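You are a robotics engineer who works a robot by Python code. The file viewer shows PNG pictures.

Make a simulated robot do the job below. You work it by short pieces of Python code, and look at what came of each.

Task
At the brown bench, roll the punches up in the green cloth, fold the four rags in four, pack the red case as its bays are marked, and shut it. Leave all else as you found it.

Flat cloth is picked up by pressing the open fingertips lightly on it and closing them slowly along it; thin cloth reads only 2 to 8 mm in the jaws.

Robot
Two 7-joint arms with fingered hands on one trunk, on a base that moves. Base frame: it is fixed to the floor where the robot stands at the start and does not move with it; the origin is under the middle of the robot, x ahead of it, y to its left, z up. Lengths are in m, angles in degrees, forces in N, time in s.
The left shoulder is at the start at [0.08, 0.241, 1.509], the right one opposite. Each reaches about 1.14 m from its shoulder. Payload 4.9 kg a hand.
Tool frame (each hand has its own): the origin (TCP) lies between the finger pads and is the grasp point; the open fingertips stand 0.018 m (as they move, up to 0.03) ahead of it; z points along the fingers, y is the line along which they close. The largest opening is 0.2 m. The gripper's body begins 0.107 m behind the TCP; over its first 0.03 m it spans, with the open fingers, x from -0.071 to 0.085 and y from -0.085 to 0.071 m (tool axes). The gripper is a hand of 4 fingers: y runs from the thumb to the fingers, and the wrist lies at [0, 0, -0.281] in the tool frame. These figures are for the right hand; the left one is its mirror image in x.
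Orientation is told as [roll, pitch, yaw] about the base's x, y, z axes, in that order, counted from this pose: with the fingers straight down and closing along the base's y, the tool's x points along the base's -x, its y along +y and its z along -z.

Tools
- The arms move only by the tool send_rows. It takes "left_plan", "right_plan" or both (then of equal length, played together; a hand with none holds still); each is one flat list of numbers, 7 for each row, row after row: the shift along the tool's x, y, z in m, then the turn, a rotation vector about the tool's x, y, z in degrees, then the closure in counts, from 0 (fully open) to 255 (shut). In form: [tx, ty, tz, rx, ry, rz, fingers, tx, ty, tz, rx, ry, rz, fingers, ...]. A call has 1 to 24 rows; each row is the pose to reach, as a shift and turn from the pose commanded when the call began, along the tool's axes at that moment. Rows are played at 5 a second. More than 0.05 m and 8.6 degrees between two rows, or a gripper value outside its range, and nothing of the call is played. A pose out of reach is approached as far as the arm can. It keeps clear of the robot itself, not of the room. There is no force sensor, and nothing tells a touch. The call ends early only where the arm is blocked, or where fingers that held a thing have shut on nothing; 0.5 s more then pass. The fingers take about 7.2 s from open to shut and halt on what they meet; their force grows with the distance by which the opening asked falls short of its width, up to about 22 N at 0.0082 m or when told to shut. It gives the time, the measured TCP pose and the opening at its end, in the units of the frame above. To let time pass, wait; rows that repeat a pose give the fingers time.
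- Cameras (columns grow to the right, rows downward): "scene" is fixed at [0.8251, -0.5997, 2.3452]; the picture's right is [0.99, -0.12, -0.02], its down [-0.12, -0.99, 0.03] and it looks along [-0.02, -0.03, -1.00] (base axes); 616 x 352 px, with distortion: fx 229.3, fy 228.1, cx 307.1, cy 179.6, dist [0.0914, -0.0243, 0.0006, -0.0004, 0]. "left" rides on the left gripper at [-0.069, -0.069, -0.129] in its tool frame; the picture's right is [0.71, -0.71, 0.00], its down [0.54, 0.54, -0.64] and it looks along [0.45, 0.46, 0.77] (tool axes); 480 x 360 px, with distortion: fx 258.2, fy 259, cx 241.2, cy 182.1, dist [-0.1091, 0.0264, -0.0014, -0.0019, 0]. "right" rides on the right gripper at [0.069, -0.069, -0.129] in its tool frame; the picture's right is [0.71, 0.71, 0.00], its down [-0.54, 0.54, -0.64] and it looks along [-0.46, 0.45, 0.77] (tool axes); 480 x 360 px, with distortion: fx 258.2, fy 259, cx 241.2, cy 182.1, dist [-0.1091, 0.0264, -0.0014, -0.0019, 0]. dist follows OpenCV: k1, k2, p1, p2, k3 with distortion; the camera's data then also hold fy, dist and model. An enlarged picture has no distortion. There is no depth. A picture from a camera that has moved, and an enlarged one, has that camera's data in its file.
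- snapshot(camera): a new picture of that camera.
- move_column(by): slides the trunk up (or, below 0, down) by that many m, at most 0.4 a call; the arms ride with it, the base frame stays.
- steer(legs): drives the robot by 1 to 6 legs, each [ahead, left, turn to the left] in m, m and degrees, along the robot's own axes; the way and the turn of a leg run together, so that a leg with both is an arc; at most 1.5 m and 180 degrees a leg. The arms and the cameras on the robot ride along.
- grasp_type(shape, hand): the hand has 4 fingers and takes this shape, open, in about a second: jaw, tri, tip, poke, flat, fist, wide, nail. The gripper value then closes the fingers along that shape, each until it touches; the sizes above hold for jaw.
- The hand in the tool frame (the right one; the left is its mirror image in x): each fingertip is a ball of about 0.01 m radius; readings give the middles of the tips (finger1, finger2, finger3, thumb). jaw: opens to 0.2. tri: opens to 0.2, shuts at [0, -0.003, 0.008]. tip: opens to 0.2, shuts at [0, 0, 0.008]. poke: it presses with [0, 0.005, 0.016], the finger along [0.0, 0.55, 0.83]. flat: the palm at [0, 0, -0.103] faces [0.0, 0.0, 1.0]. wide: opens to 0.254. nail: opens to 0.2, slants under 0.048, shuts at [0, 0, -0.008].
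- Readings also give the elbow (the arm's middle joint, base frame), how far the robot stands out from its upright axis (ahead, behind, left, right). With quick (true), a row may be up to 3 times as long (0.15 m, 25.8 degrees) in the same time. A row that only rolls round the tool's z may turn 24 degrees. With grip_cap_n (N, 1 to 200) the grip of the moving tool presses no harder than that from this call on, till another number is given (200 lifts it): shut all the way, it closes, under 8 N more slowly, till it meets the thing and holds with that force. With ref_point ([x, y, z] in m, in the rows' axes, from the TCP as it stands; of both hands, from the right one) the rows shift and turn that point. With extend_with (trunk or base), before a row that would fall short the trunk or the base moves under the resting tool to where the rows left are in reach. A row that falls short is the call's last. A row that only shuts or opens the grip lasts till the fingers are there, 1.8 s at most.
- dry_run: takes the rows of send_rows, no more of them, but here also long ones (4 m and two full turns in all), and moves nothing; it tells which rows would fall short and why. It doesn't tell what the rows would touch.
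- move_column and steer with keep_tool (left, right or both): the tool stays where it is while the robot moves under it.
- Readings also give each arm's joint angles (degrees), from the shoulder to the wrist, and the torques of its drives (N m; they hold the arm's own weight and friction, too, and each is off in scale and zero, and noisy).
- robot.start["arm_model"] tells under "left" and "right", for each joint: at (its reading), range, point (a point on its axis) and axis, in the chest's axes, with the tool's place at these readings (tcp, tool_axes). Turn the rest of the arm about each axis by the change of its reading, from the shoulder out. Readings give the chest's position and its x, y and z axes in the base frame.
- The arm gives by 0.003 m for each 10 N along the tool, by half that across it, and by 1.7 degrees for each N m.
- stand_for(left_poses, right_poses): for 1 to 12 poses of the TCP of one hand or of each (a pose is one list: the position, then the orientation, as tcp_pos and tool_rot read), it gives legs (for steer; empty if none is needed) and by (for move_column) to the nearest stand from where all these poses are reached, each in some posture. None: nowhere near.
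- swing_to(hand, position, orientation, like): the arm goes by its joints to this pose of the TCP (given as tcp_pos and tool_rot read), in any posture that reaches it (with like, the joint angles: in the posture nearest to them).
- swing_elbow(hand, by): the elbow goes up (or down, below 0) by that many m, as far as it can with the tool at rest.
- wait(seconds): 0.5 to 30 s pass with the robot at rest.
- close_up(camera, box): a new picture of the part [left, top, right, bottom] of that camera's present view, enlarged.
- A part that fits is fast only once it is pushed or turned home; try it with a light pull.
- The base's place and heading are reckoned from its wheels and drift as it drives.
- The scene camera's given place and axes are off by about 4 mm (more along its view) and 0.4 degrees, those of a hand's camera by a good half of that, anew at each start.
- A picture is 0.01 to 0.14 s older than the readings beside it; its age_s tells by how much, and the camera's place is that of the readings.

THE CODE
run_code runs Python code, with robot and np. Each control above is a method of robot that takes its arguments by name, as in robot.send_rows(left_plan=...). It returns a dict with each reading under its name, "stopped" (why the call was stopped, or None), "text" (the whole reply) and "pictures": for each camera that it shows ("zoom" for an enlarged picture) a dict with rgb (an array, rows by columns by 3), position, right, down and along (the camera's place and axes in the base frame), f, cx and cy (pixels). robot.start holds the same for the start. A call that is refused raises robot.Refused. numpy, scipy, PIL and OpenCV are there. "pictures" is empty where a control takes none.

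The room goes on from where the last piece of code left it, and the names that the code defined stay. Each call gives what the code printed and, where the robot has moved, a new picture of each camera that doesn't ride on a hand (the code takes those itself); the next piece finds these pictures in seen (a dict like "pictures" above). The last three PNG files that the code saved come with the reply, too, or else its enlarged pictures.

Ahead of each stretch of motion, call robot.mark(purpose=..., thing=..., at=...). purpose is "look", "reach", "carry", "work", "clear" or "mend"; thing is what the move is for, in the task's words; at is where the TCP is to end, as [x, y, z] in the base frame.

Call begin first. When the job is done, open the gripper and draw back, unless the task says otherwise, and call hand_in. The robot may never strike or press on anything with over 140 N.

Request:
begin()

```text
The code runs in /workdir/runs/start0.
time_s: 0.0
left_tcp_pos: [0.6557, -0.0608, 1.2494]
left_tool_rot: [0.0, -0.1, 0.0]
left_finger_gap: 0.1998
left_shape: jaw
left_fingertips: [[-0.1099, 0.0004, 0.0083], [0.0003, 0.1095, 0.0084], [0.1097, -0.0001, 0.0075], [0.0001, -0.1108, 0.0073]]
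left_joint angles: [-70.2, 85.7, 83.5, 93.7, -85.6, -97.2, 67.1]
left_joint torques: [0.35, 36.87, -16.86, 1.31, -0.06, 0.07, 0.08]
left_elbow: [0.27, -0.165, 1.48]
right_tcp_pos: [0.3385, -0.5232, 1.2286]
right_tool_rot: [0.0, -0.1, 0.1]
right_finger_gap: 0.1998
right_shape: jaw
right_fingertips: [[0.1089, -0.0005, 0.0085], [0.0001, 0.109, 0.0079], [-0.109, 0.0, 0.0084], [-0.0003, -0.1101, 0.0083]]
right_joint angles: [-72.9, -66.9, 102.2, 139.8, 82.8, -115.6, -61.7]
right_joint torques: [-1.51, -23.4, 7.14, 2.11, -0.12, -0.24, 0.07]
right_elbow: [-0.003, -0.649, 1.341]
trunk travel left (down, up): [-0.526, 0.314]
robot x, y, heading: [-0.0004, 0.0007, 0.1]
stands out: [0.78, 0.3, 0.32, 0.75]
chest position: [-0.0082, -0.0179, 1.5096]
chest axes: [[1.0, -0.0001, 0.0054], [0.0, 0.9999, 0.0119], [-0.0054, -0.0119, 0.9999]]
at 0 s; pictures: scene
```

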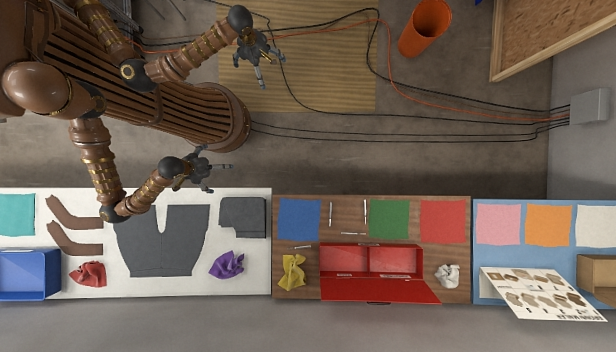

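```python
import json
print({k:(v if k not in('pictures','text') else None) for k,v in robot.start.items()})
s=robot.start['pictures']['scene']
print({k:v for k,v in s.items() if k!='rgb'})
r=robot.close_up(camera='scene',box=[260,180,480,315])
print(r['text'])
z=r['pictures']['zoom']
print({k:v for k,v in z.items() if k!='rgb'}, z['rgb'].shape)
```

```text
{'stopped': None, 'text': None, 'time_s': 0.0, 'left_tcp_pos': [0.6557, -0.0608, 1.2494], 'left_tool_rot': [0.0, -0.1, 0.0], 'left_finger_gap': 0.1998, 'left_shape': 'jaw', 'left_fingertips': [[-0.1099, 0.0004, 0.0083], [0.0003, 0.1095, 0.0084], [0.1097, -0.0001, 0.0075], [0.0001, -0.1108, 0.0073]], 'left_joint angles': [-70.2, 85.7, 83.5, 93.7, -85.6, -97.2, 67.1], 'left_joint torques': [0.35, 36.87, -16.86, 1.31, -0.06, 0.07, 0.08], 'left_elbow': [0.27, -0.165, 1.48], 'right_tcp_pos': [0.3385, -0.5232, 1.2286], 'right_tool_rot': [0.0, -0.1, 0.1], 'right_finger_gap': 0.1998, 'right_shape': 'jaw', 'right_fingertips': [[0.1089, -0.0005, 0.0085], [0.0001, 0.109, 0.0079], [-0.109, 0.0, 0.0084], [-0.0003, -0.1101, 0.0083]], 'right_joint angles': [-72.9, -66.9, 102.2, 139.8, 82.8, -115.6, -61.7], 'right_joint torques': [-1.51, -23.4, 7.14, 2.11, -0.12, -0.24, 0.07], 'right_elbow': [-0.003, -0.649, 1.341], 'trunk travel left (down, up)': [-0.526, 0.314], 'robot x, y, heading': [-0.0004, 0.0007, 0.1], 'stands out': [0.78, 0.3, 0.32, 0.75], 'chest position': [-0.0082, -0.0179, 1.5096], 'chest axes': [[1.0, -0.0001, 0.0054], [0.0, 0.9999, 0.0119], [-0.0054, -0.0119, 0.9999]], 'pictures': None, 'arm_model': {'left': {'at': [-70.23, 85.73, 83.45, 93.71, -85.62, -97.22, 67.06], 'range': [[-107.0, 107.0], [-66.0, 124.0], [-147.0, 147.0], [2.0, 147.0], [-164.0, 164.0], [-115.0, 115.0], [-172.0, 172.0]], 'point': [[0.0888, 0.2601,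 0.1058], [0.0882, 0.2588, -0.0045], [0.1334, 0.1328, -0.0133], [0.2777, -0.1476, -0.0293], [0.415, -0.1341, -0.0174], [0.6717, -0.0248, 0.0131], [0.6711, -0.0264, -0.0569]], 'axis': [[0.0054, 0.0119, 0.9999], [-0.941, -0.3382, 0.0091], [-0.3369, 0.9393, 0.0652], [-0.0769, -0.0964, 0.9924], [-0.9146, -0.3894, -0.1087], [0.3899, -0.9207, 0.0177], [0.0087, 0.0229, 0.9997]], 'slides': [False, False, False, False, False, False, False], 'tcp': [0.6693, -0.0312, -0.2675], 'tool_axes': [[-1.0, 0.0001, 0.0087], [-0.0001, 0.9997, -0.0229], [-0.0087, -0.0229, -0.9997]]}, 'right': {'at': [-72.9, -66.92, 102.22, 139.76, 82.76, -115.64, -61.71], 'range': [[-107.0, 107.0], [-66.0, 124.0], [-147.0, 147.0], [2.0, 147.0], [-164.0, 164.0], [-115.0, 115.0], [-172.0, 172.0]], 'point': [[0.0888, -0.2217, 0.1115], [0.0882, -0.2231, 0.0012], [0.0517, -0.3416, -0.0498], [0.004, -0.6334, -0.1608], [0.1308, -0.6105, -0.1099], [0.3543, -0.4872, 0.0067], [0.3537, -0.4889, -0.0633]], 'axis': [[-0.0054, -0.0119, -0.9999], [0.9558, -0.294, -0.0017], [-0.2726, -0.8839, -0.3802], [-0.3101, -0.2933, 0.9043], [0.7965, 0.4393, 0.4156], [0.4759, -0.8793, 0.0173], [-0.0083, -0.0241, -0.9997]], 'slides': [False, False, False, False, False, False, False], 'tcp': [0.352, -0.494, -0.2739], 'tool_axes': [[-1.0, -0.002, 0.0084], [-0.0022, 0.9997, -0.0241], [-0.0083, -0.0241, -0.9997]]}}}
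{'position': array([ 0.8251, -0.5997,  2.3452]), 'right': array([ 0.9929, -0.1178, -0.0161]), 'down': array([-0.1173, -0.9925,  0.0332]), 'along': array([-0.0199, -0.031 , -0.9993]), 'f': 229.3, 'cx': 307.1, 'cy': 179.6, 'fy': 228.1, 'dist': array([ 0.0914, -0.0243,  0.0006, -0.0004,  0.    ]), 'model': 'radial', 'age_s': 0.029}
2.68 times; it has an f, cx and cy of its own
{'position': array([ 0.8251, -0.5997,  2.3452]), 'right': array([ 0.9929, -0.1178, -0.0161]), 'down': array([-0.1173, -0.9925,  0.0332]), 'along': array([-0.0199, -0.031 , -0.9993]), 'f': 614.9, 'cx': 148.0, 'cy': -1.0, 'age_s': 0.029} (353, 616, 3)
at 0 s; pictures: 002_zoom.png
```

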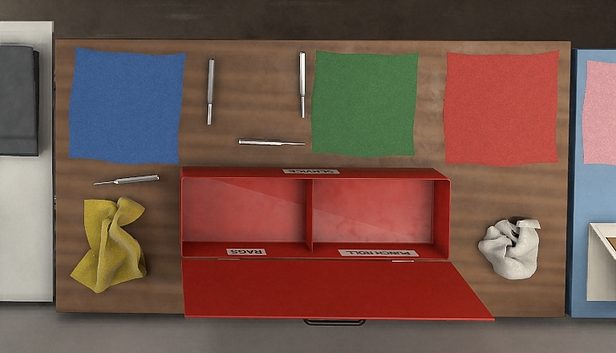

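```python
from PIL import Image
Z={}
for n,b in dict(a=[268,190,368,250],b=[350,190,450,250],c=[310,235,450,315]).items():
    r=robot.close_up(camera='scene',box=b)
    Z[n]=r['pictures']['zoom']
    Image.fromarray(Z[n]['rgb']).resize((1232,int(1232*Z[n]['rgb'].shape[0]/Z[n]['rgb'].shape[1])),Image.LANCZOS).save(f'z_{n}.png')
    print(n,{k:v for k,v in Z[n].items() if k in('f','cx','cy')},Z[n]['rgb'].shape)
```

```text
a {'f': 1353.8, 'cx': 244.2, 'cy': -61.5} (353, 616, 3)
b {'f': 1352.0, 'cx': -226.4, 'cy': -59.5} (353, 616, 3)
c {'f': 1030.6, 'cx': -9.2, 'cy': -241.8} (353, 616, 3)
at 0 s; pictures: z_a.png, z_b.png, z_c.png
```

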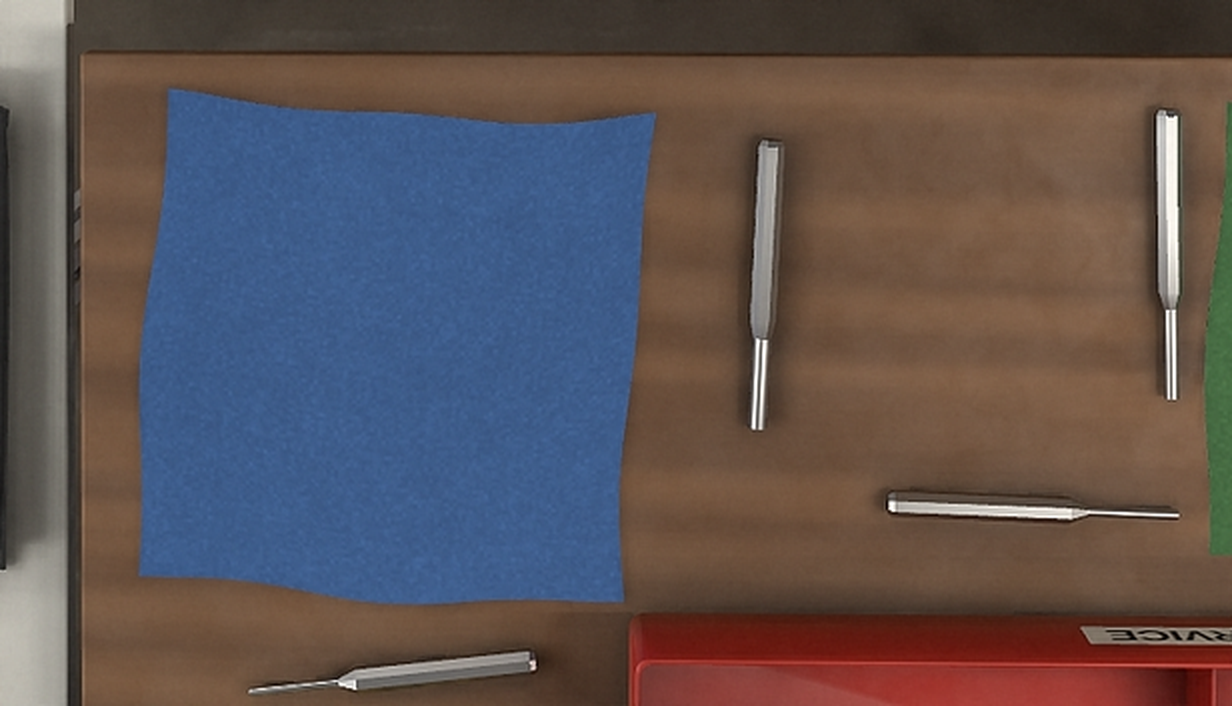

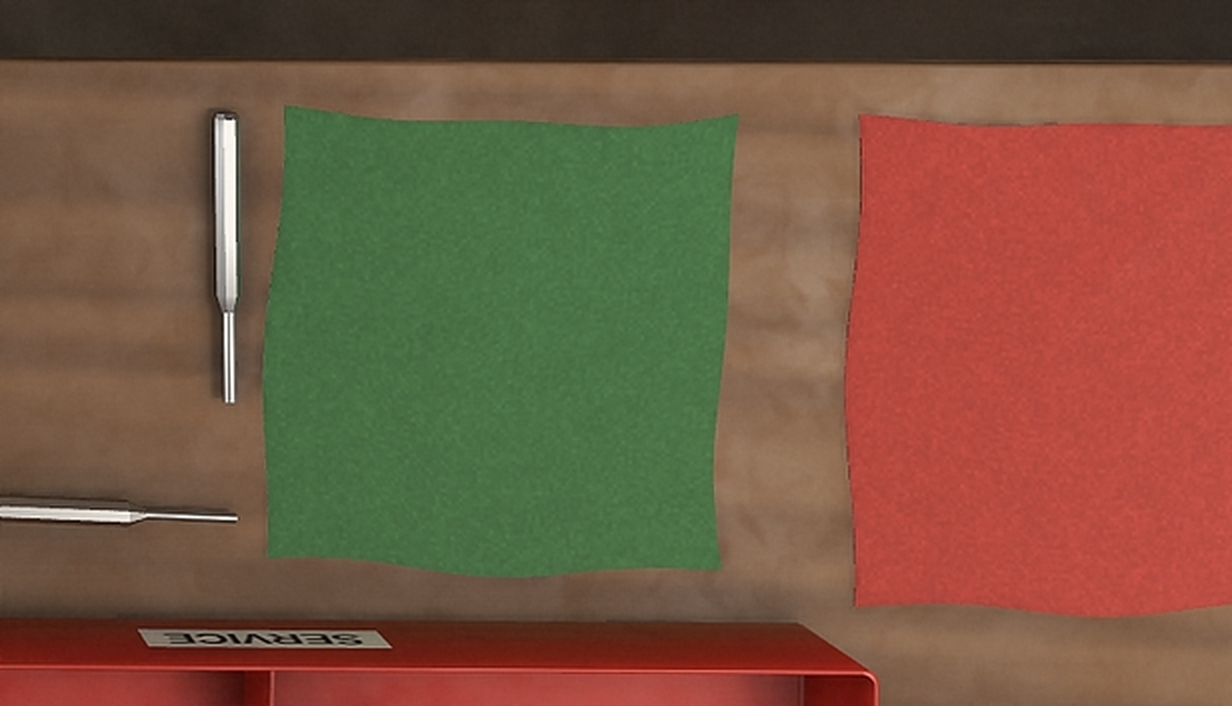

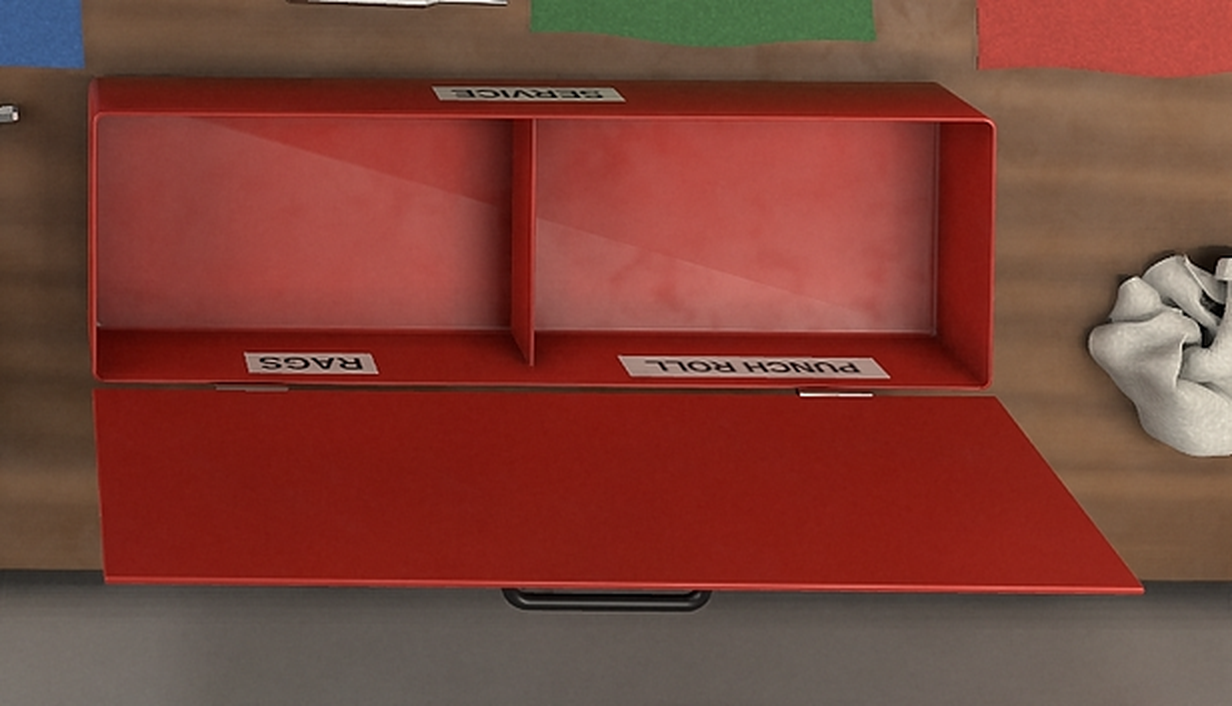

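```python
def zoom(box,name,cam='scene',W=1232):
    r=robot.close_up(camera=cam,box=box)
    z=r['pictures']['zoom']; Z[name]=z
    h,w=z['rgb'].shape[:2]
    Image.fromarray(z['rgb']).resize((W,int(W*h/w)),Image.LANCZOS).save(f'z_{name}.png')
    print(name,{k:v for k,v in z.items() if k in('f','cx','cy')},z['rgb'].shape)
    return z
zoom([245,238,345,300],'y');zoom([400,238,500,300],'w');zoom([0,0,330,200],'r');
```

```text
y {'f': 1343.2, 'cx': 377.5, 'cy': -339.6} (353, 616, 3)
w {'f': 1320.7, 'cx': -479.3, 'cy': -321.3} (353, 616, 3)
r {'f': 418.0, 'cx': 545.2, 'cy': 315.5} (353, 616, 3)
at 0 s; pictures: z_y.png, z_w.png, z_r.png
```

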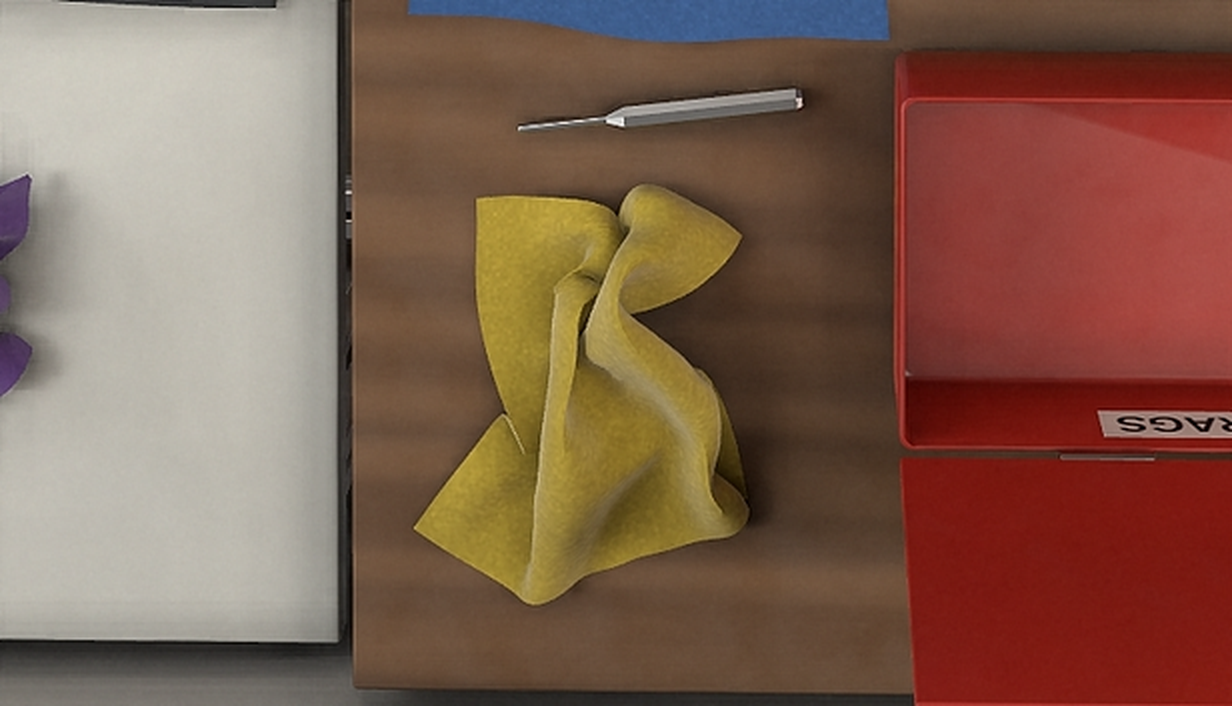

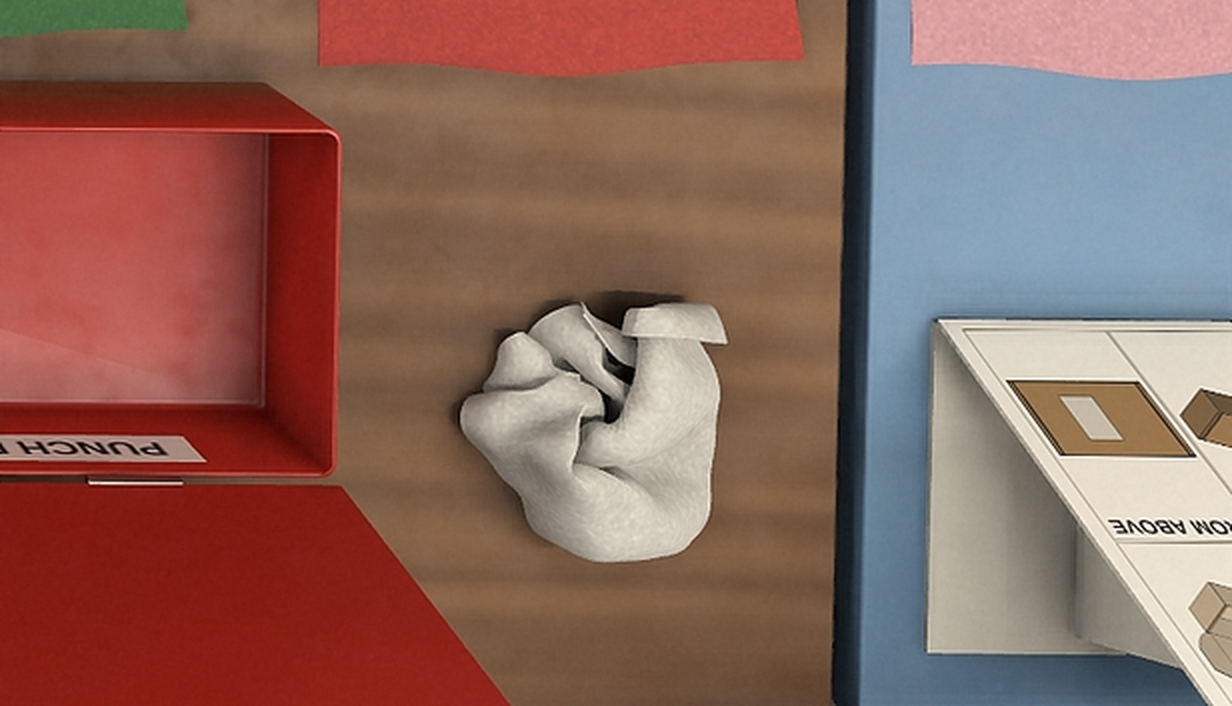

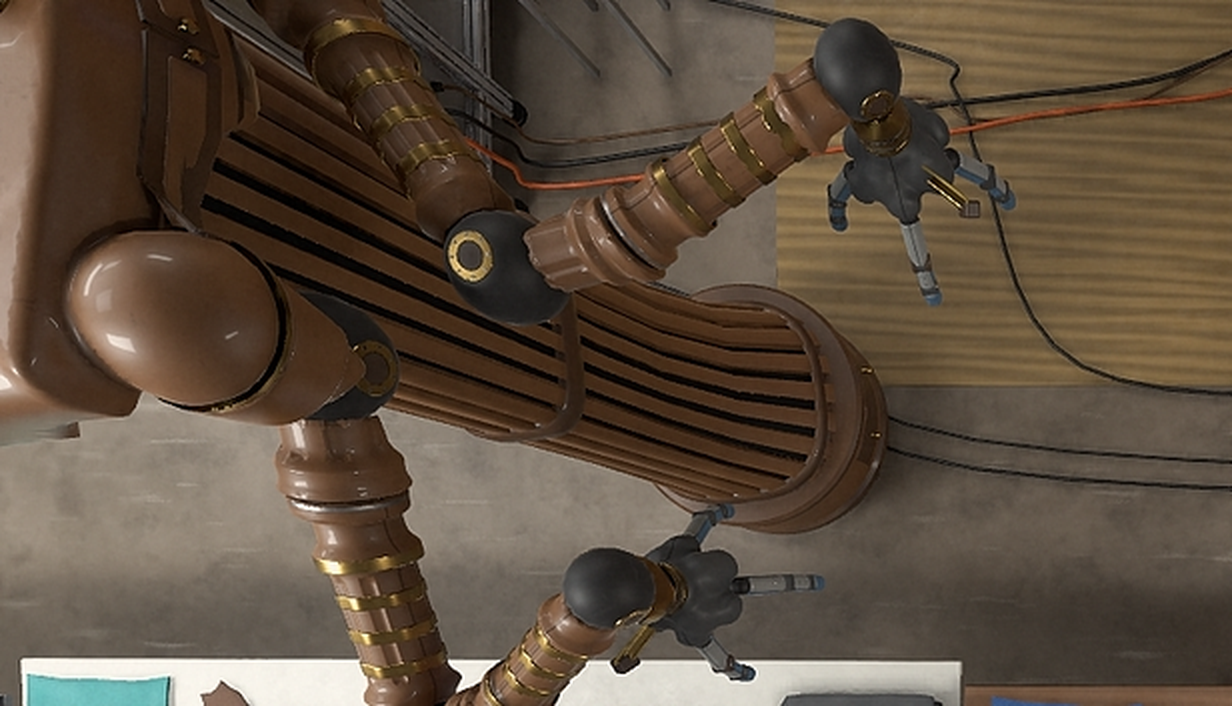

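```python
def snap(cam,name=None,scale=2):
    r=robot.snapshot(camera=cam); p=r['pictures'][cam]
    if name:
        Z[name]=p
        h,w=p['rgb'].shape[:2]
        Image.fromarray(p['rgb']).resize((w*scale,h*scale),Image.LANCZOS).save(f's_{name}.png')
    return p
for c in('left','right'):
    p=snap(c,c+'0'); print({k:v for k,v in p.items() if k!='rgb'})
p=snap('scene','scene0')
```

```text
{'position': array([ 0.7246, -0.1305,  1.3795]), 'right': array([-0.7077, -0.7065, -0.0013]), 'down': array([-0.5416,  0.5413,  0.6431]), 'along': array([-0.4536,  0.4559, -0.7658]), 'f': 258.2, 'cx': 241.2, 'cy': 182.1, 'fy': 259.0, 'dist': array([-0.1091,  0.0264, -0.0014, -0.0019,  0.    ]), 'model': 'radial', 'age_s': 0.041}
{'position': array([ 0.2686, -0.5932,  1.3579]), 'right': array([-7.081e-01,  7.061e-01, -7.000e-04]), 'down': array([0.5401, 0.5423, 0.6436]), 'along': array([ 0.4548,  0.4553, -0.7653]), 'f': 258.2, 'cx': 241.2, 'cy': 182.1, 'fy': 259.0, 'dist': array([-0.1091,  0.0264, -0.0014, -0.0019,  0.    ]), 'model': 'radial', 'age_s': 0.037}
at 0 s; pictures: s_left0.png, s_right0.png, s_scene0.png
```

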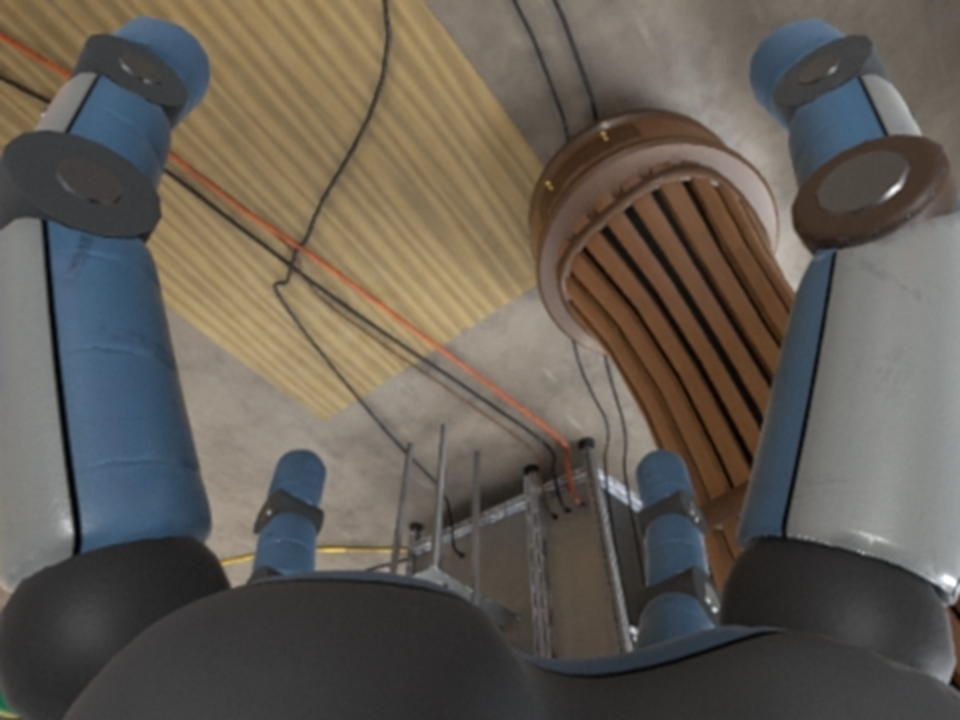

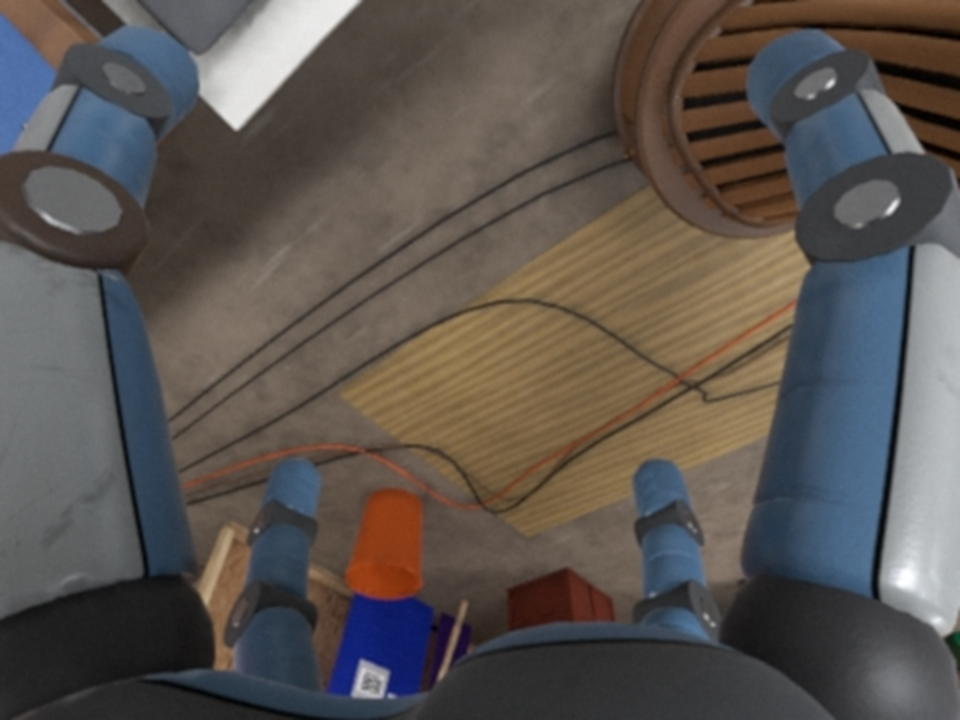

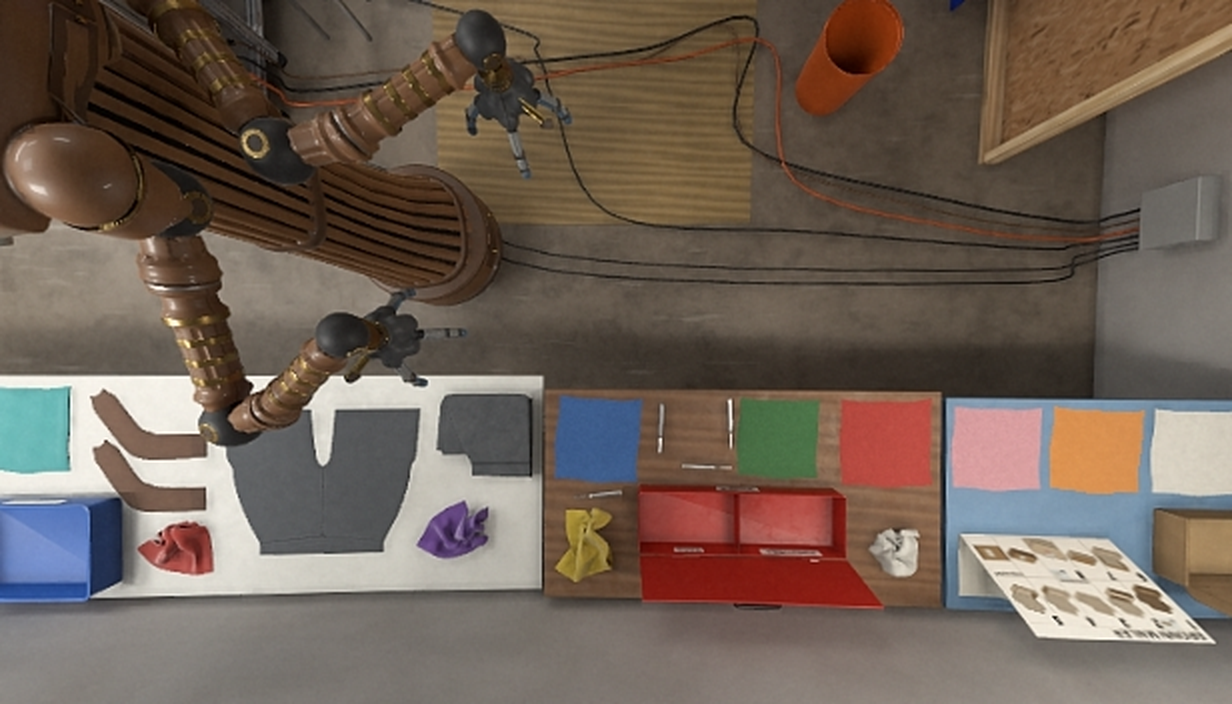

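```python
import cv2
from scipy.spatial.transform import Rotation as Rot
def ray(p,u,v):
    if 'dist' in p and p.get('dist') is not None:
        K=np.array([[p['f'],0,p['cx']],[0,p.get('fy',p['f']),p['cy']],[0,0,1]])
        x,y=cv2.undistortPointsIter(np.array([[[u,v]]],float),K,np.array(p['dist'],float),None,None,(3,100,1e-10))[0,0]
    else:
        x=(u-p['cx'])/p['f'];y=(v-p['cy'])/p.get('fy',p['f'])
    d=np.array(p['right'])*x+np.array(p['down'])*y+np.array(p['along'])
    return np.array(p['position'],float),d/np.linalg.norm(d)
def onz(p,u,v,z):
    o,d=ray(p,u,v); return o+d*(z-o[2])/d[2]
def proj(p,X):
    X=np.atleast_2d(np.array(X,float))-p['position']
    c=np.stack([X@p['right'],X@p['down'],X@p['along']],1)
    x=c[:,0]/c[:,2];y=c[:,1]/c[:,2]
    if 'dist' in p and p.get('dist') is not None:
        k1,k2,p1,p2,k3=p['dist'];r2=x*x+y*y;f=1+k1*r2+k2*r2**2+k3*r2**3
        x,y=x*f+2*p1*x*y+p2*(r2+2*x*x),y*f+p1*(r2+2*y*y)+2*p2*x*y
    return np.stack([p['f']*x+p['cx'],p.get('fy',p['f'])*y+p['cy']],1)
def tri(*rays):
    A=np.zeros((3,3));b=np.zeros(3)
    for o,d in rays:
        M=np.eye(3)-np.outer(d,d);A+=M;b+=M@o
    X=np.linalg.solve(A,b)
    return X,[float(np.linalg.norm((np.eye(3)-np.outer(d,d))@(X-o))) for o,d in rays]
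def zp(name,U,V,W=1232):
    # pixel in saved enlarged file -> ray
    z=Z[name];s=W/z['rgb'].shape[1]
    return ray(z,(U+.5)/s-.5,(V+.5)/s-.5)
def zz(name,U,V,h,W=1232):
    o,d=zp(name,U,V,W);return o+d*(h-o[2])/d[2]
np.set_printoptions(precision=4,suppress=True,linewidth=150)
zoom([0,0,160,120],'r0',cam='right');zoom([210,170,310,230],'c0');
```

```text
r0 {'f': 666.2, 'cx': 691.7, 'cy': 520.2} (358, 480, 3)
c0 {'f': 1346.7, 'cx': 580.1, 'cy': 56.8} (353, 616, 3)
at 0 s; pictures: z_r0.png, z_c0.png
```

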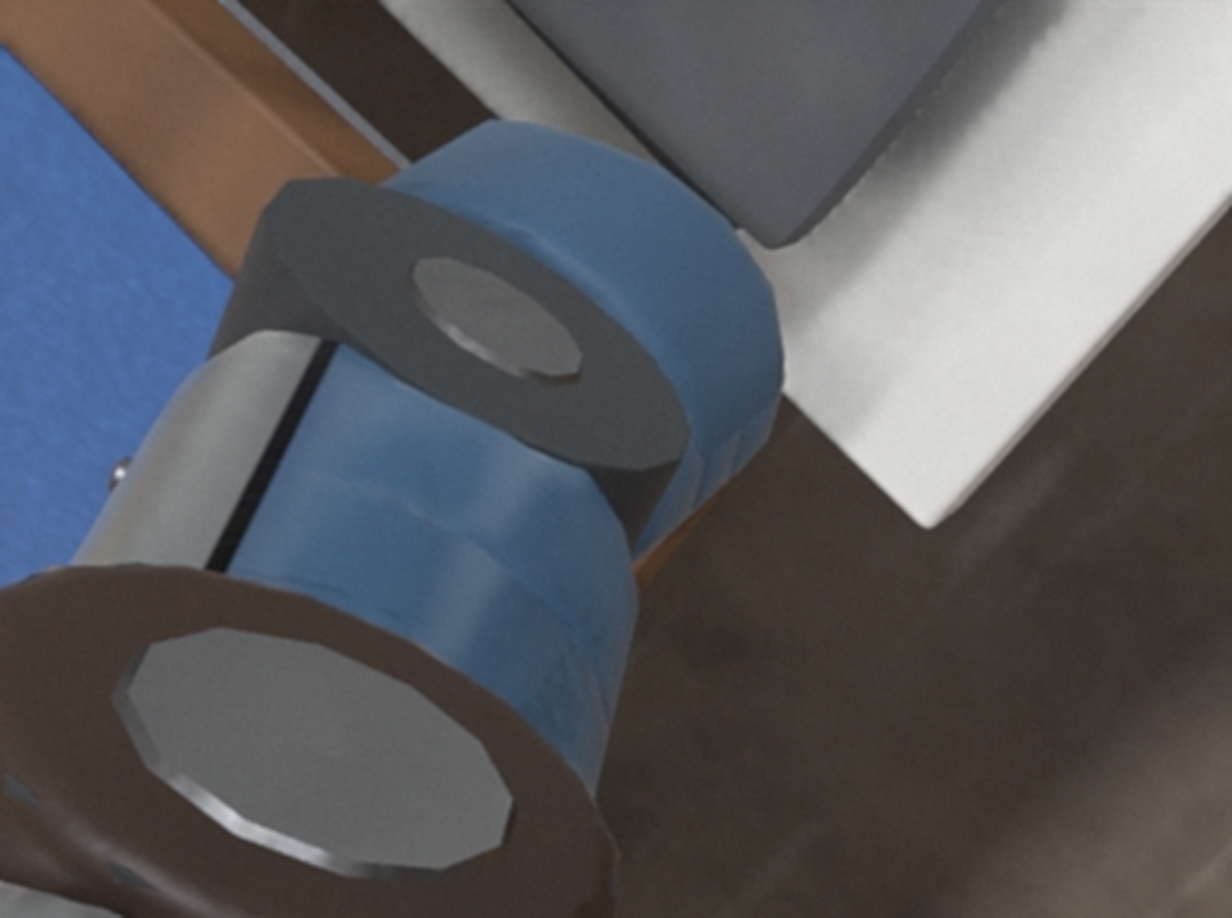

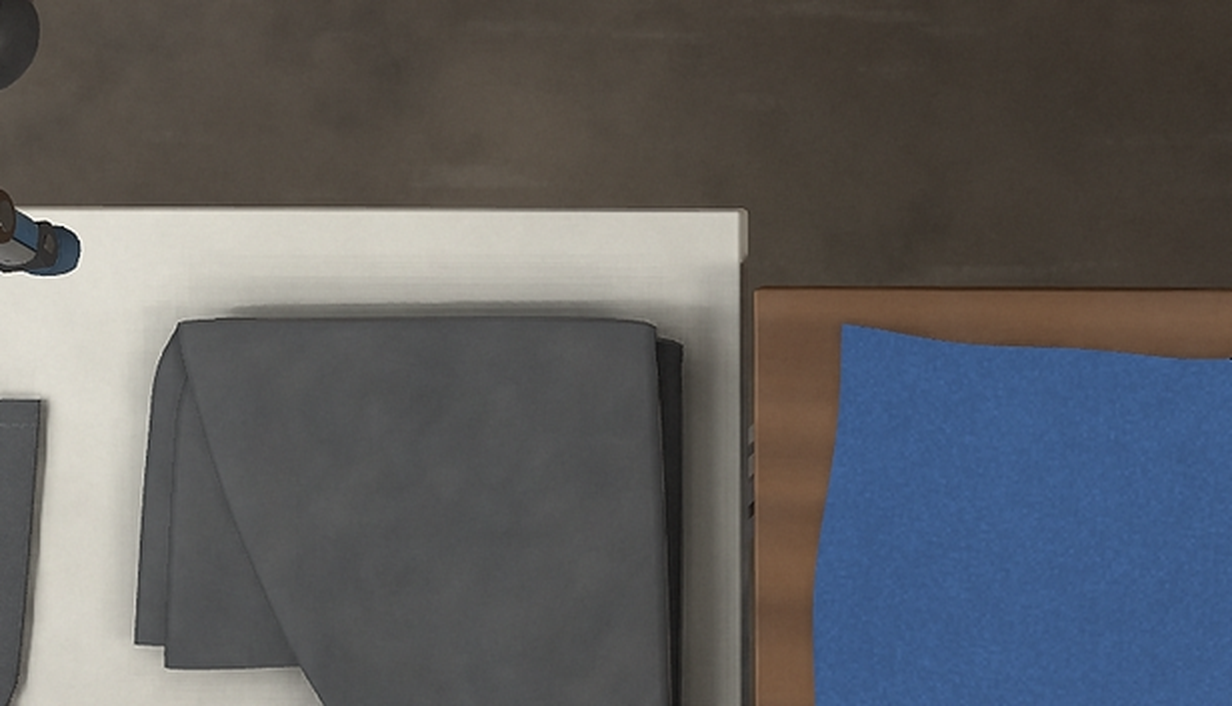

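```python
print('white corner',tri(zp('r0',928,527),zp('c0',740,211)))
# brown bench left edge: plane from scene camera, ray from right camera
def lineplane(nameA,a1,a2,nameB,b):
    o,d1=zp(nameA,*a1);_,d2=zp(nameA,*a2);n=np.cross(d1,d2)
    o2,d=zp(nameB,*b);t=((o-o2)@n)/(d@n);return o2+t*d
for b in[(160,5),(250,92),(335,172)]:
    print(lineplane('c0',(758,295),(757,700),'r0',b))
# blue edge
for b in[(0,45),(120,165),(232,275)]:
    print(lineplane('c0',(842,326),(815,580),'r0',b),lineplane('c0',(842,326),(832,460),'r0',b))
```

```text
white corner (array([ 0.5494, -0.6723,  0.8121]), [0.0017909842407957922, 0.001790984240795603])
[ 0.5461 -0.8433  0.8588]
[ 0.5488 -0.8232  0.86  ]
[ 0.5514 -0.8036  0.8606]
[ 0.578  -0.8651  0.8634] [ 0.581  -0.8677  0.8587]
[ 0.5842 -0.8389  0.8643] [ 0.5866 -0.8407  0.8606]
[ 0.5903 -0.813   0.8647] [ 0.592  -0.8142  0.862 ]
at 0 s; pictures: none, as the robot has not moved
```

```python
H=0.86
A=zz('a',82,53,H);B=zz('b',1231,63,H);print('front edge',A,B,np.degrees(np.arctan2(B[1]-A[1],B[0]-A[0])))
zoom([400,185,500,245],'red');
ang=np.arctan2(B[1]-A[1],B[0]-A[0])
ex=np.array([np.cos(ang),np.sin(ang),0]);ey=np.array([-np.sin(ang),np.cos(ang),0]);O=A*[1,1,0]
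def tb(P):P=np.array(P)-O;return np.array([P@ex,P@ey,P[2]])
def fb(p):return O+ex*p[0]+ey*p[1]+np.array([0,0,p[2]])
for n,pts in dict(blue=('a',[(169,89),(656,113),(623,601),(140,575)]),green=('b',[(285,105),(739,114),(720,568),(268,556)]),
  p1=('a',[(770,140),(762,338),(758,430)]),p2=('a',[(1167,110),(1170,305),(1172,400)]),p3=('a',[(888,502),(1080,512),(1179,516)]),p4=('a',[(537,660),(345,682),(249,691)]),
  back=('y',[(355,686)]),backr=('w',[(833,700),(846,5)]),
  yel=('y',[(476,198),(742,236),(414,528),(748,510),(535,604)]),white=('w',[(460,410),(725,340),(620,560),(583,303)]),
  casebot=('c',[(92,78),(938,83),(935,333),(100,326),(513,328)])).items():
    print(n,[tb(zz(pts[0],*q,H)).round(3).tolist() for q in pts[1]])
print('robot',tb([0,0,0]),'cam',tb(Z['scene0']['position']))
```

```text
front edge [ 0.5612 -0.7156  0.86  ] [ 1.6957 -0.8518  0.86  ] -6.8464468302366885
red {'f': 1364.6, 'cx': -511.1, 'cy': -30.6} (353, 616, 3)
blue [[0.048, -0.02, 0.86], [0.316, -0.032, 0.86], [0.299, -0.303, 0.86], [0.031, -0.29, 0.86]]
green [[0.629, -0.025, 0.86], [0.877, -0.029, 0.86], [0.87, -0.28, 0.86], [0.622, -0.274, 0.86]]
p1 [[0.379, -0.047, 0.86], [0.375, -0.156, 0.86], [0.373, -0.207, 0.86]]
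p2 [[0.596, -0.03, 0.86], [0.599, -0.137, 0.86], [0.601, -0.19, 0.86]]
p3 [[0.445, -0.247, 0.86], [0.551, -0.252, 0.86], [0.605, -0.254, 0.86]]
p4 [[0.252, -0.336, 0.86], [0.145, -0.35, 0.86], [0.092, -0.355, 0.86]]
back [[-0.001, -0.673, 0.86]]
backr [[1.239, -0.661, 0.86], [1.237, -0.264, 0.86]]
yel [[0.068, -0.394, 0.86], [0.217, -0.415, 0.86], [0.033, -0.583, 0.86], [0.221, -0.571, 0.86], [0.101, -0.625, 0.86]]
white [[1.027, -0.496, 0.86], [1.174, -0.455, 0.86], [1.118, -0.581, 0.86], [1.094, -0.434, 0.86]]
casebot [[0.305, -0.311, 0.86], [0.915, -0.31, 0.86], [0.916, -0.494, 0.86], [0.311, -0.493, 0.86], [0.611, -0.492, 0.86]]
robot [-0.6426  0.6436  0.    ] cam [0.2482 0.1465 2.3452]
at 0 s; pictures: z_red.png
```

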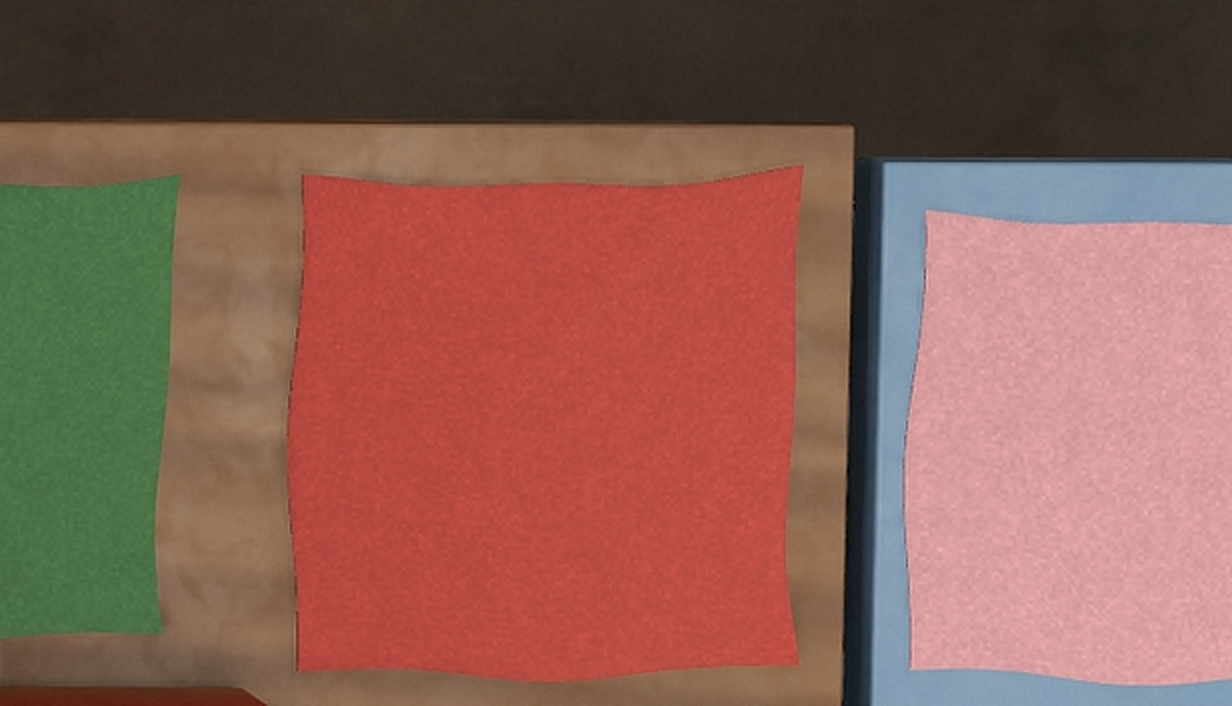

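```python
import time
print('red',[tb(zz('red',*q,H)).round(3).tolist() for q in[(303,175),(804,165),(798,664),(298,670),(853,126)]])
# rim height: front-right corner vertical edge
b=zz('c',938,83,H)
for h in(0.95,0.96,0.97,0.98,0.99):
    print(h,tb(zz('c',994,122,h)).round(3),tb(zz('c',96,116,h)).round(3),tb(zz('c',992,388,h)).round(3),tb(zz('c',534,364,h)).round(3))
for h in(1.10,1.13,1.15,1.17,1.19):
    print('lid',h,tb(zz('c',1143,591,h)).round(3),tb(zz('c',105,580,h)).round(3))
print('bin',tb(onz(Z['scene0'],410,47,0)))
print([m for m in dir(robot) if not m.startswith('_')])
import inspect
for m in['send_rows','steer','dry_run','swing_to','grasp_type','stand_for','mark','move_column']:
    try:print(m,inspect.signature(getattr(robot,m)))
    except Exception as e:print(m,e)
```

```text
red [[0.942, -0.029, 0.86], [1.211, -0.023, 0.86], [1.214, -0.295, 0.86], [0.944, -0.3, 0.86], [1.237, -0.002, 0.86]]
0.95 [ 0.913 -0.309  0.95 ] [ 0.304 -0.309  0.95 ] [ 0.915 -0.492  0.95 ] [ 0.604 -0.479  0.95 ]
0.96 [ 0.908 -0.306  0.96 ] [ 0.304 -0.306  0.96 ] [ 0.91  -0.488  0.96 ] [ 0.601 -0.474  0.96 ]
0.97 [ 0.904 -0.303  0.97 ] [ 0.303 -0.303  0.97 ] [ 0.905 -0.483  0.97 ] [ 0.599 -0.47   0.97 ]
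0.98 [ 0.899 -0.299  0.98 ] [ 0.303 -0.299  0.98 ] [ 0.901 -0.479  0.98 ] [ 0.596 -0.465  0.98 ]
0.99 [ 0.894 -0.296  0.99 ] [ 0.303 -0.296  0.99 ] [ 0.896 -0.474  0.99 ] [ 0.594 -0.461  0.99 ]
lid 1.1 [ 0.937 -0.548  1.1  ] [ 0.305 -0.548  1.1  ]
lid 1.13 [ 0.92  -0.532  1.13 ] [ 0.303 -0.531  1.13 ]
lid 1.15 [ 0.909 -0.521  1.15 ] [ 0.302 -0.52   1.15 ]
lid 1.17 [ 0.898 -0.509  1.17 ] [ 0.301 -0.509  1.17 ]
lid 1.19 [ 0.887 -0.498  1.19 ] [ 0.3   -0.498  1.19 ]
bin [1.198  1.3527 0.    ]
['Refused', 'start']
send_rows (**given)
steer (**given)
dry_run (**given)
swing_to (**given)
grasp_type (**given)
stand_for (**given)
mark (**given)
move_column (**given)
at 0 s; pictures: none, as the robot has not moved
```

```python
from scipy.optimize import least_squares
AM=robot.start['arm_model']
def fk(hand,q,full=False):
    m=AM[hand];R=np.eye(3);t=np.zeros(3);pts=[]
    for i in range(7):
        p=np.array(m['point'][i]);a=np.array(m['axis'][i]);a=a/np.linalg.norm(a)
        pts.append(R@p+t)
        Ri=Rot.from_rotvec(a*np.radians(q[i]-m['at'][i])).as_matrix()
        t=R@(p-Ri@p)+t;R=R@Ri
    P=R@np.array(m['tcp'])+t;T=R@np.array(m['tool_axes']).T
    return (P,T,np.array(pts)) if full else (P,T)
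R0=np.diag([-1.,1,-1])
def rpy2R(r):return Rot.from_euler('xyz',r,degrees=True).as_matrix()@R0
def R2rpy(R):return Rot.from_matrix(R@R0.T).as_euler('xyz',degrees=True)
S=robot.start
Cp=np.array(S['chest position']);Ca=np.array(S['chest axes']).T
for h in('left','right'):
    P,T,pts=fk(h,S[h+'_joint angles'],True);print(Cp+Ca@P,R2rpy(Ca@T))
    P,T,pts=fk(h,[0,0,0,0,0,0,0],True);print(h,'zero',P,'\n',pts,'\n',T)
def ik(hand,P,T,q0,elb=None,w=0.02):
    rg=np.array(AM[hand]['range'])
    def f(q):
        p,t,pts=fk(hand,q,True)
        r=[(p-P)*10,Rot.from_matrix(t@T.T).as_rotvec()*3,(q-q0)*0.0002]
        if elb is not None:r.append((pts[3]-elb)*w)
        return np.concatenate(r)
    s=least_squares(f,np.clip(q0,rg[:,0]+.1,rg[:,1]-.1),bounds=(rg[:,0],rg[:,1]))
    p,t,pts=fk(hand,s.x,True)
    return s.x,np.linalg.norm(p-P),np.degrees(np.linalg.norm(Rot.from_matrix(t@T.T).as_rotvec())),pts
rng=np.random.default_rng(0)
for h,sg in(('left',1),('right',-1)):
    rg=np.array(AM[h]['range']);print(h)
    for k in range(16):
        q,e,a,pts=ik(h,np.array([0.55,0.12*sg,-0.62]),R0,rng.uniform(rg[:,0],rg[:,1])*.8)
        if e<.002 and a<1:print(q.round(0),pts[3].round(2),'margin',np.min(np.minimum(q-rg[:,0],rg[:,1]-q)).round(0))
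```

```text
[ 0.6626 -0.0457  1.2447] [-0.6285  0.2215  0.0572]
left zero [ 0.0819  0.2451 -1.1451] 
 [[ 0.0888  0.2601  0.1058]
 [ 0.0882  0.2588 -0.0045]
 [ 0.0874  0.2572 -0.1386]
 [ 0.1271  0.2534 -0.4519]
 [ 0.0849  0.2518 -0.5838]
 [ 0.0834  0.2485 -0.8644]
 [ 0.083   0.2476 -0.9344]] 
 [[-0.      0.9999 -0.0053]
 [ 1.     -0.     -0.012 ]
 [-0.012  -0.0053 -0.9999]]
[ 0.3453 -0.508   1.2316] [-0.6366  0.1505  0.1669]
right zero [ 0.082  -0.2366 -1.1394] 
 [[ 0.0888 -0.2217  0.1115]
 [ 0.0881 -0.223   0.0012]
 [ 0.0874 -0.2247 -0.1329]
 [ 0.1271 -0.2284 -0.4462]
 [ 0.085  -0.2299 -0.5781]
 [ 0.0835 -0.2332 -0.8587]
 [ 0.0831 -0.2341 -0.9287]] 
 [[ 0.0001  1.     -0.0052]
 [ 1.     -0.0001 -0.0118]
 [-0.0118 -0.0052 -0.9999]]
left
[  98.  -17. -101.  106.  162.  108.  -92.] [ 0.14  0.12 -0.43] margin 2.0
[-47.  96. 147. 106. -78. -33.  28.] [ 0.41 -0.05  0.01] margin 0.0
[-47.  96. 147. 106. -78. -33.  28.] [ 0.41 -0.05  0.01] margin 0.0
[-52.  93. 141. 106. -75. -39.  31.] [ 0.39 -0.08 -0.01] margin 6.0
[  39.   70. -119.  106. -120.   71.  -13.] [ 0.43  0.49 -0.18] margin 28.0
[ 107.  -66.  -64.  106.  121.   73. -133.] [ 0.24 -0.12 -0.2 ] margin 0.0
[  20.   92. -141.  106. -105.   41.    2.] [ 0.52  0.39 -0.02] margin 6.0
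[  95.  -23.  -94.  106.  -25. -105.   82.] [ 0.14  0.08 -0.41] margin 10.0
[-55.  90. 137. 106. -73. -44.  33.] [ 0.36 -0.09 -0.04] margin 10.0
[ -78.   55.  109.  106.  128.   84. -125.] [ 0.2  -0.09 -0.27] margin 29.0
right
[ -32.    5.   21.  106.   -1. -110.  -79.] [ 0.16 -0.2  -0.44] margin 5.0
[107. -61. -67. 106. 126.  79.  47.] [ 0.24  0.13 -0.24] margin 0.0
[107. -61. -67. 106. 126.  79.  47.] [ 0.24  0.13 -0.24] margin 0.0
[ -44.   96.  147.  106.  -75.  -34. -157.] [0.43 0.07 0.01] margin 0.0
[-44.  96. 147. 106. 105.  34.  23.] [0.43 0.07 0.01] margin 0.0
[ -81.   15.   79.  106.  -15. -108.  -92.] [ 0.15 -0.11 -0.43] margin 7.0
[  37.   77. -125.  106.   65.  -61.  -10.] [ 0.45 -0.46 -0.12] margin 22.0
[ -66.   73.  122.  106.  -62.  -67. -141.] [ 0.29  0.15 -0.16] margin 25.0
at 0 s; pictures: none, as the robot has not moved
```

```python
LAST=dict(robot.start)
def upd(r,show=True):
    global LAST
    for k,v in r.items():
        if k not in('pictures',):LAST[k]=v
    if r.get('stopped'):print('STOPPED:',r['stopped'])
    return r
robot.mark(purpose='reach',thing='punches',at=fb([0.377,-0.10,1.0]).tolist())
t=time.time()
r=upd(robot.grasp_type(shape='nail',hand='right'));print(r['text']);print(time.time()-t)
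r=upd(robot.grasp_type(shape='tip',hand='left'));print(r['text'])
snap('right','r1');snap('left','l1');zoom([150,0,330,210],'h1');
```

```text
time_s: 0.9
left_tcp_pos: [0.6551, -0.061, 1.2499]
left_tool_rot: [0.1, -0.2, 0.0]
left_finger_gap: 0.1998
left_shape: jaw
left_fingertips: [[-0.1099, 0.0004, 0.0083], [0.0003, 0.1095, 0.0084], [0.1097, -0.0001, 0.0075], [0.0001, -0.1108, 0.0073]]
left_joint angles: [-70.4, 85.7, 83.4, 93.8, -85.6, -97.2, 67.1]
left_joint torques: [1.02, 37.88, -16.52, 2.12, -0.1, 0.1, -0.03]
left_elbow: [0.269, -0.166, 1.48]
right_tcp_pos: [0.3379, -0.5231, 1.2292]
right_tool_rot: [0.0, -0.2, 0.1]
right_finger_gap: 0.1998
right_shape: nail
right_fingertips: [[0.1398, -0.0002, -0.0073], [0.0001, 0.109, 0.0079], [-0.1401, -0.0002, -0.0082], [-0.0003, -0.1101, 0.0083]]
right_joint angles: [-72.8, -66.9, 102.3, 139.8, 82.9, -115.6, -61.7]
right_joint torques: [-1.25, -23.51, 7.05, 2.25, -0.15, -0.24, 0.07]
right_elbow: [-0.004, -0.649, 1.341]
trunk travel left (down, up): [-0.526, 0.314]
robot x, y, heading: [-0.0004, 0.0007, 0.1]
stands out: [0.78, 0.3, 0.32, 0.75]
chest position: [-0.0083, -0.0179, 1.5096]
chest axes: [[1.0, -0.0001, 0.0055], [0.0, 0.9999, 0.0119], [-0.0055, -0.0119, 0.9999]]
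0.6180119514465332
time_s: 1.8
left_tcp_pos: [0.6551, -0.0609, 1.2498]
left_tool_rot: [0.1, -0.2, 0.0]
left_finger_gap: 0.1998
left_shape: tip
left_fingertips: [[-0.1408, -0.0005, -0.008], [0.0003, 0.1095, 0.0084], [0.1405, 0.0006, -0.0083], [0.0001, -0.1108, 0.0073]]
left_joint angles: [-70.3, 85.7, 83.4, 93.8, -85.6, -97.2, 67.1]
left_joint torques: [0.49, 37.65, -16.21, 1.63, 0.05, 0.02, 0.02]
left_elbow: [0.269, -0.166, 1.48]
right_tcp_pos: [0.338, -0.5231, 1.2292]
right_tool_rot: [0.0, -0.2, 0.1]
right_finger_gap: 0.1995
right_shape: nail
right_fingertips: [[0.1454, -0.0004, -0.0135], [0.0001, 0.109, 0.0079], [-0.1438, 0.0006, -0.0109], [-0.0003, -0.1101, 0.0083]]
right_joint angles: [-72.8, -66.9, 102.3, 139.8, 82.8, -115.6, -61.7]
right_joint torques: [-1.26, -23.29, 7.23, 1.88, -0.18, -0.22, 0.1]
right_elbow: [-0.004, -0.649, 1.341]
trunk travel left (down, up): [-0.526, 0.314]
robot x, y, heading: [-0.0004, 0.0007, 0.1]
stands out: [0.81, 0.3, 0.32, 0.75]
chest position: [-0.0083, -0.0179, 1.5096]
chest axes: [[1.0, -0.0001, 0.0055], [0.0, 0.9999, 0.0119], [-0.0055, -0.0119, 0.9999]]
h1 {'f': 397.5, 'cx': 419.4, 'cy': 300.0} (353, 616, 3)
at 2 s; pictures: scene, s_r1.png, s_l1.png, z_h1.png
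```

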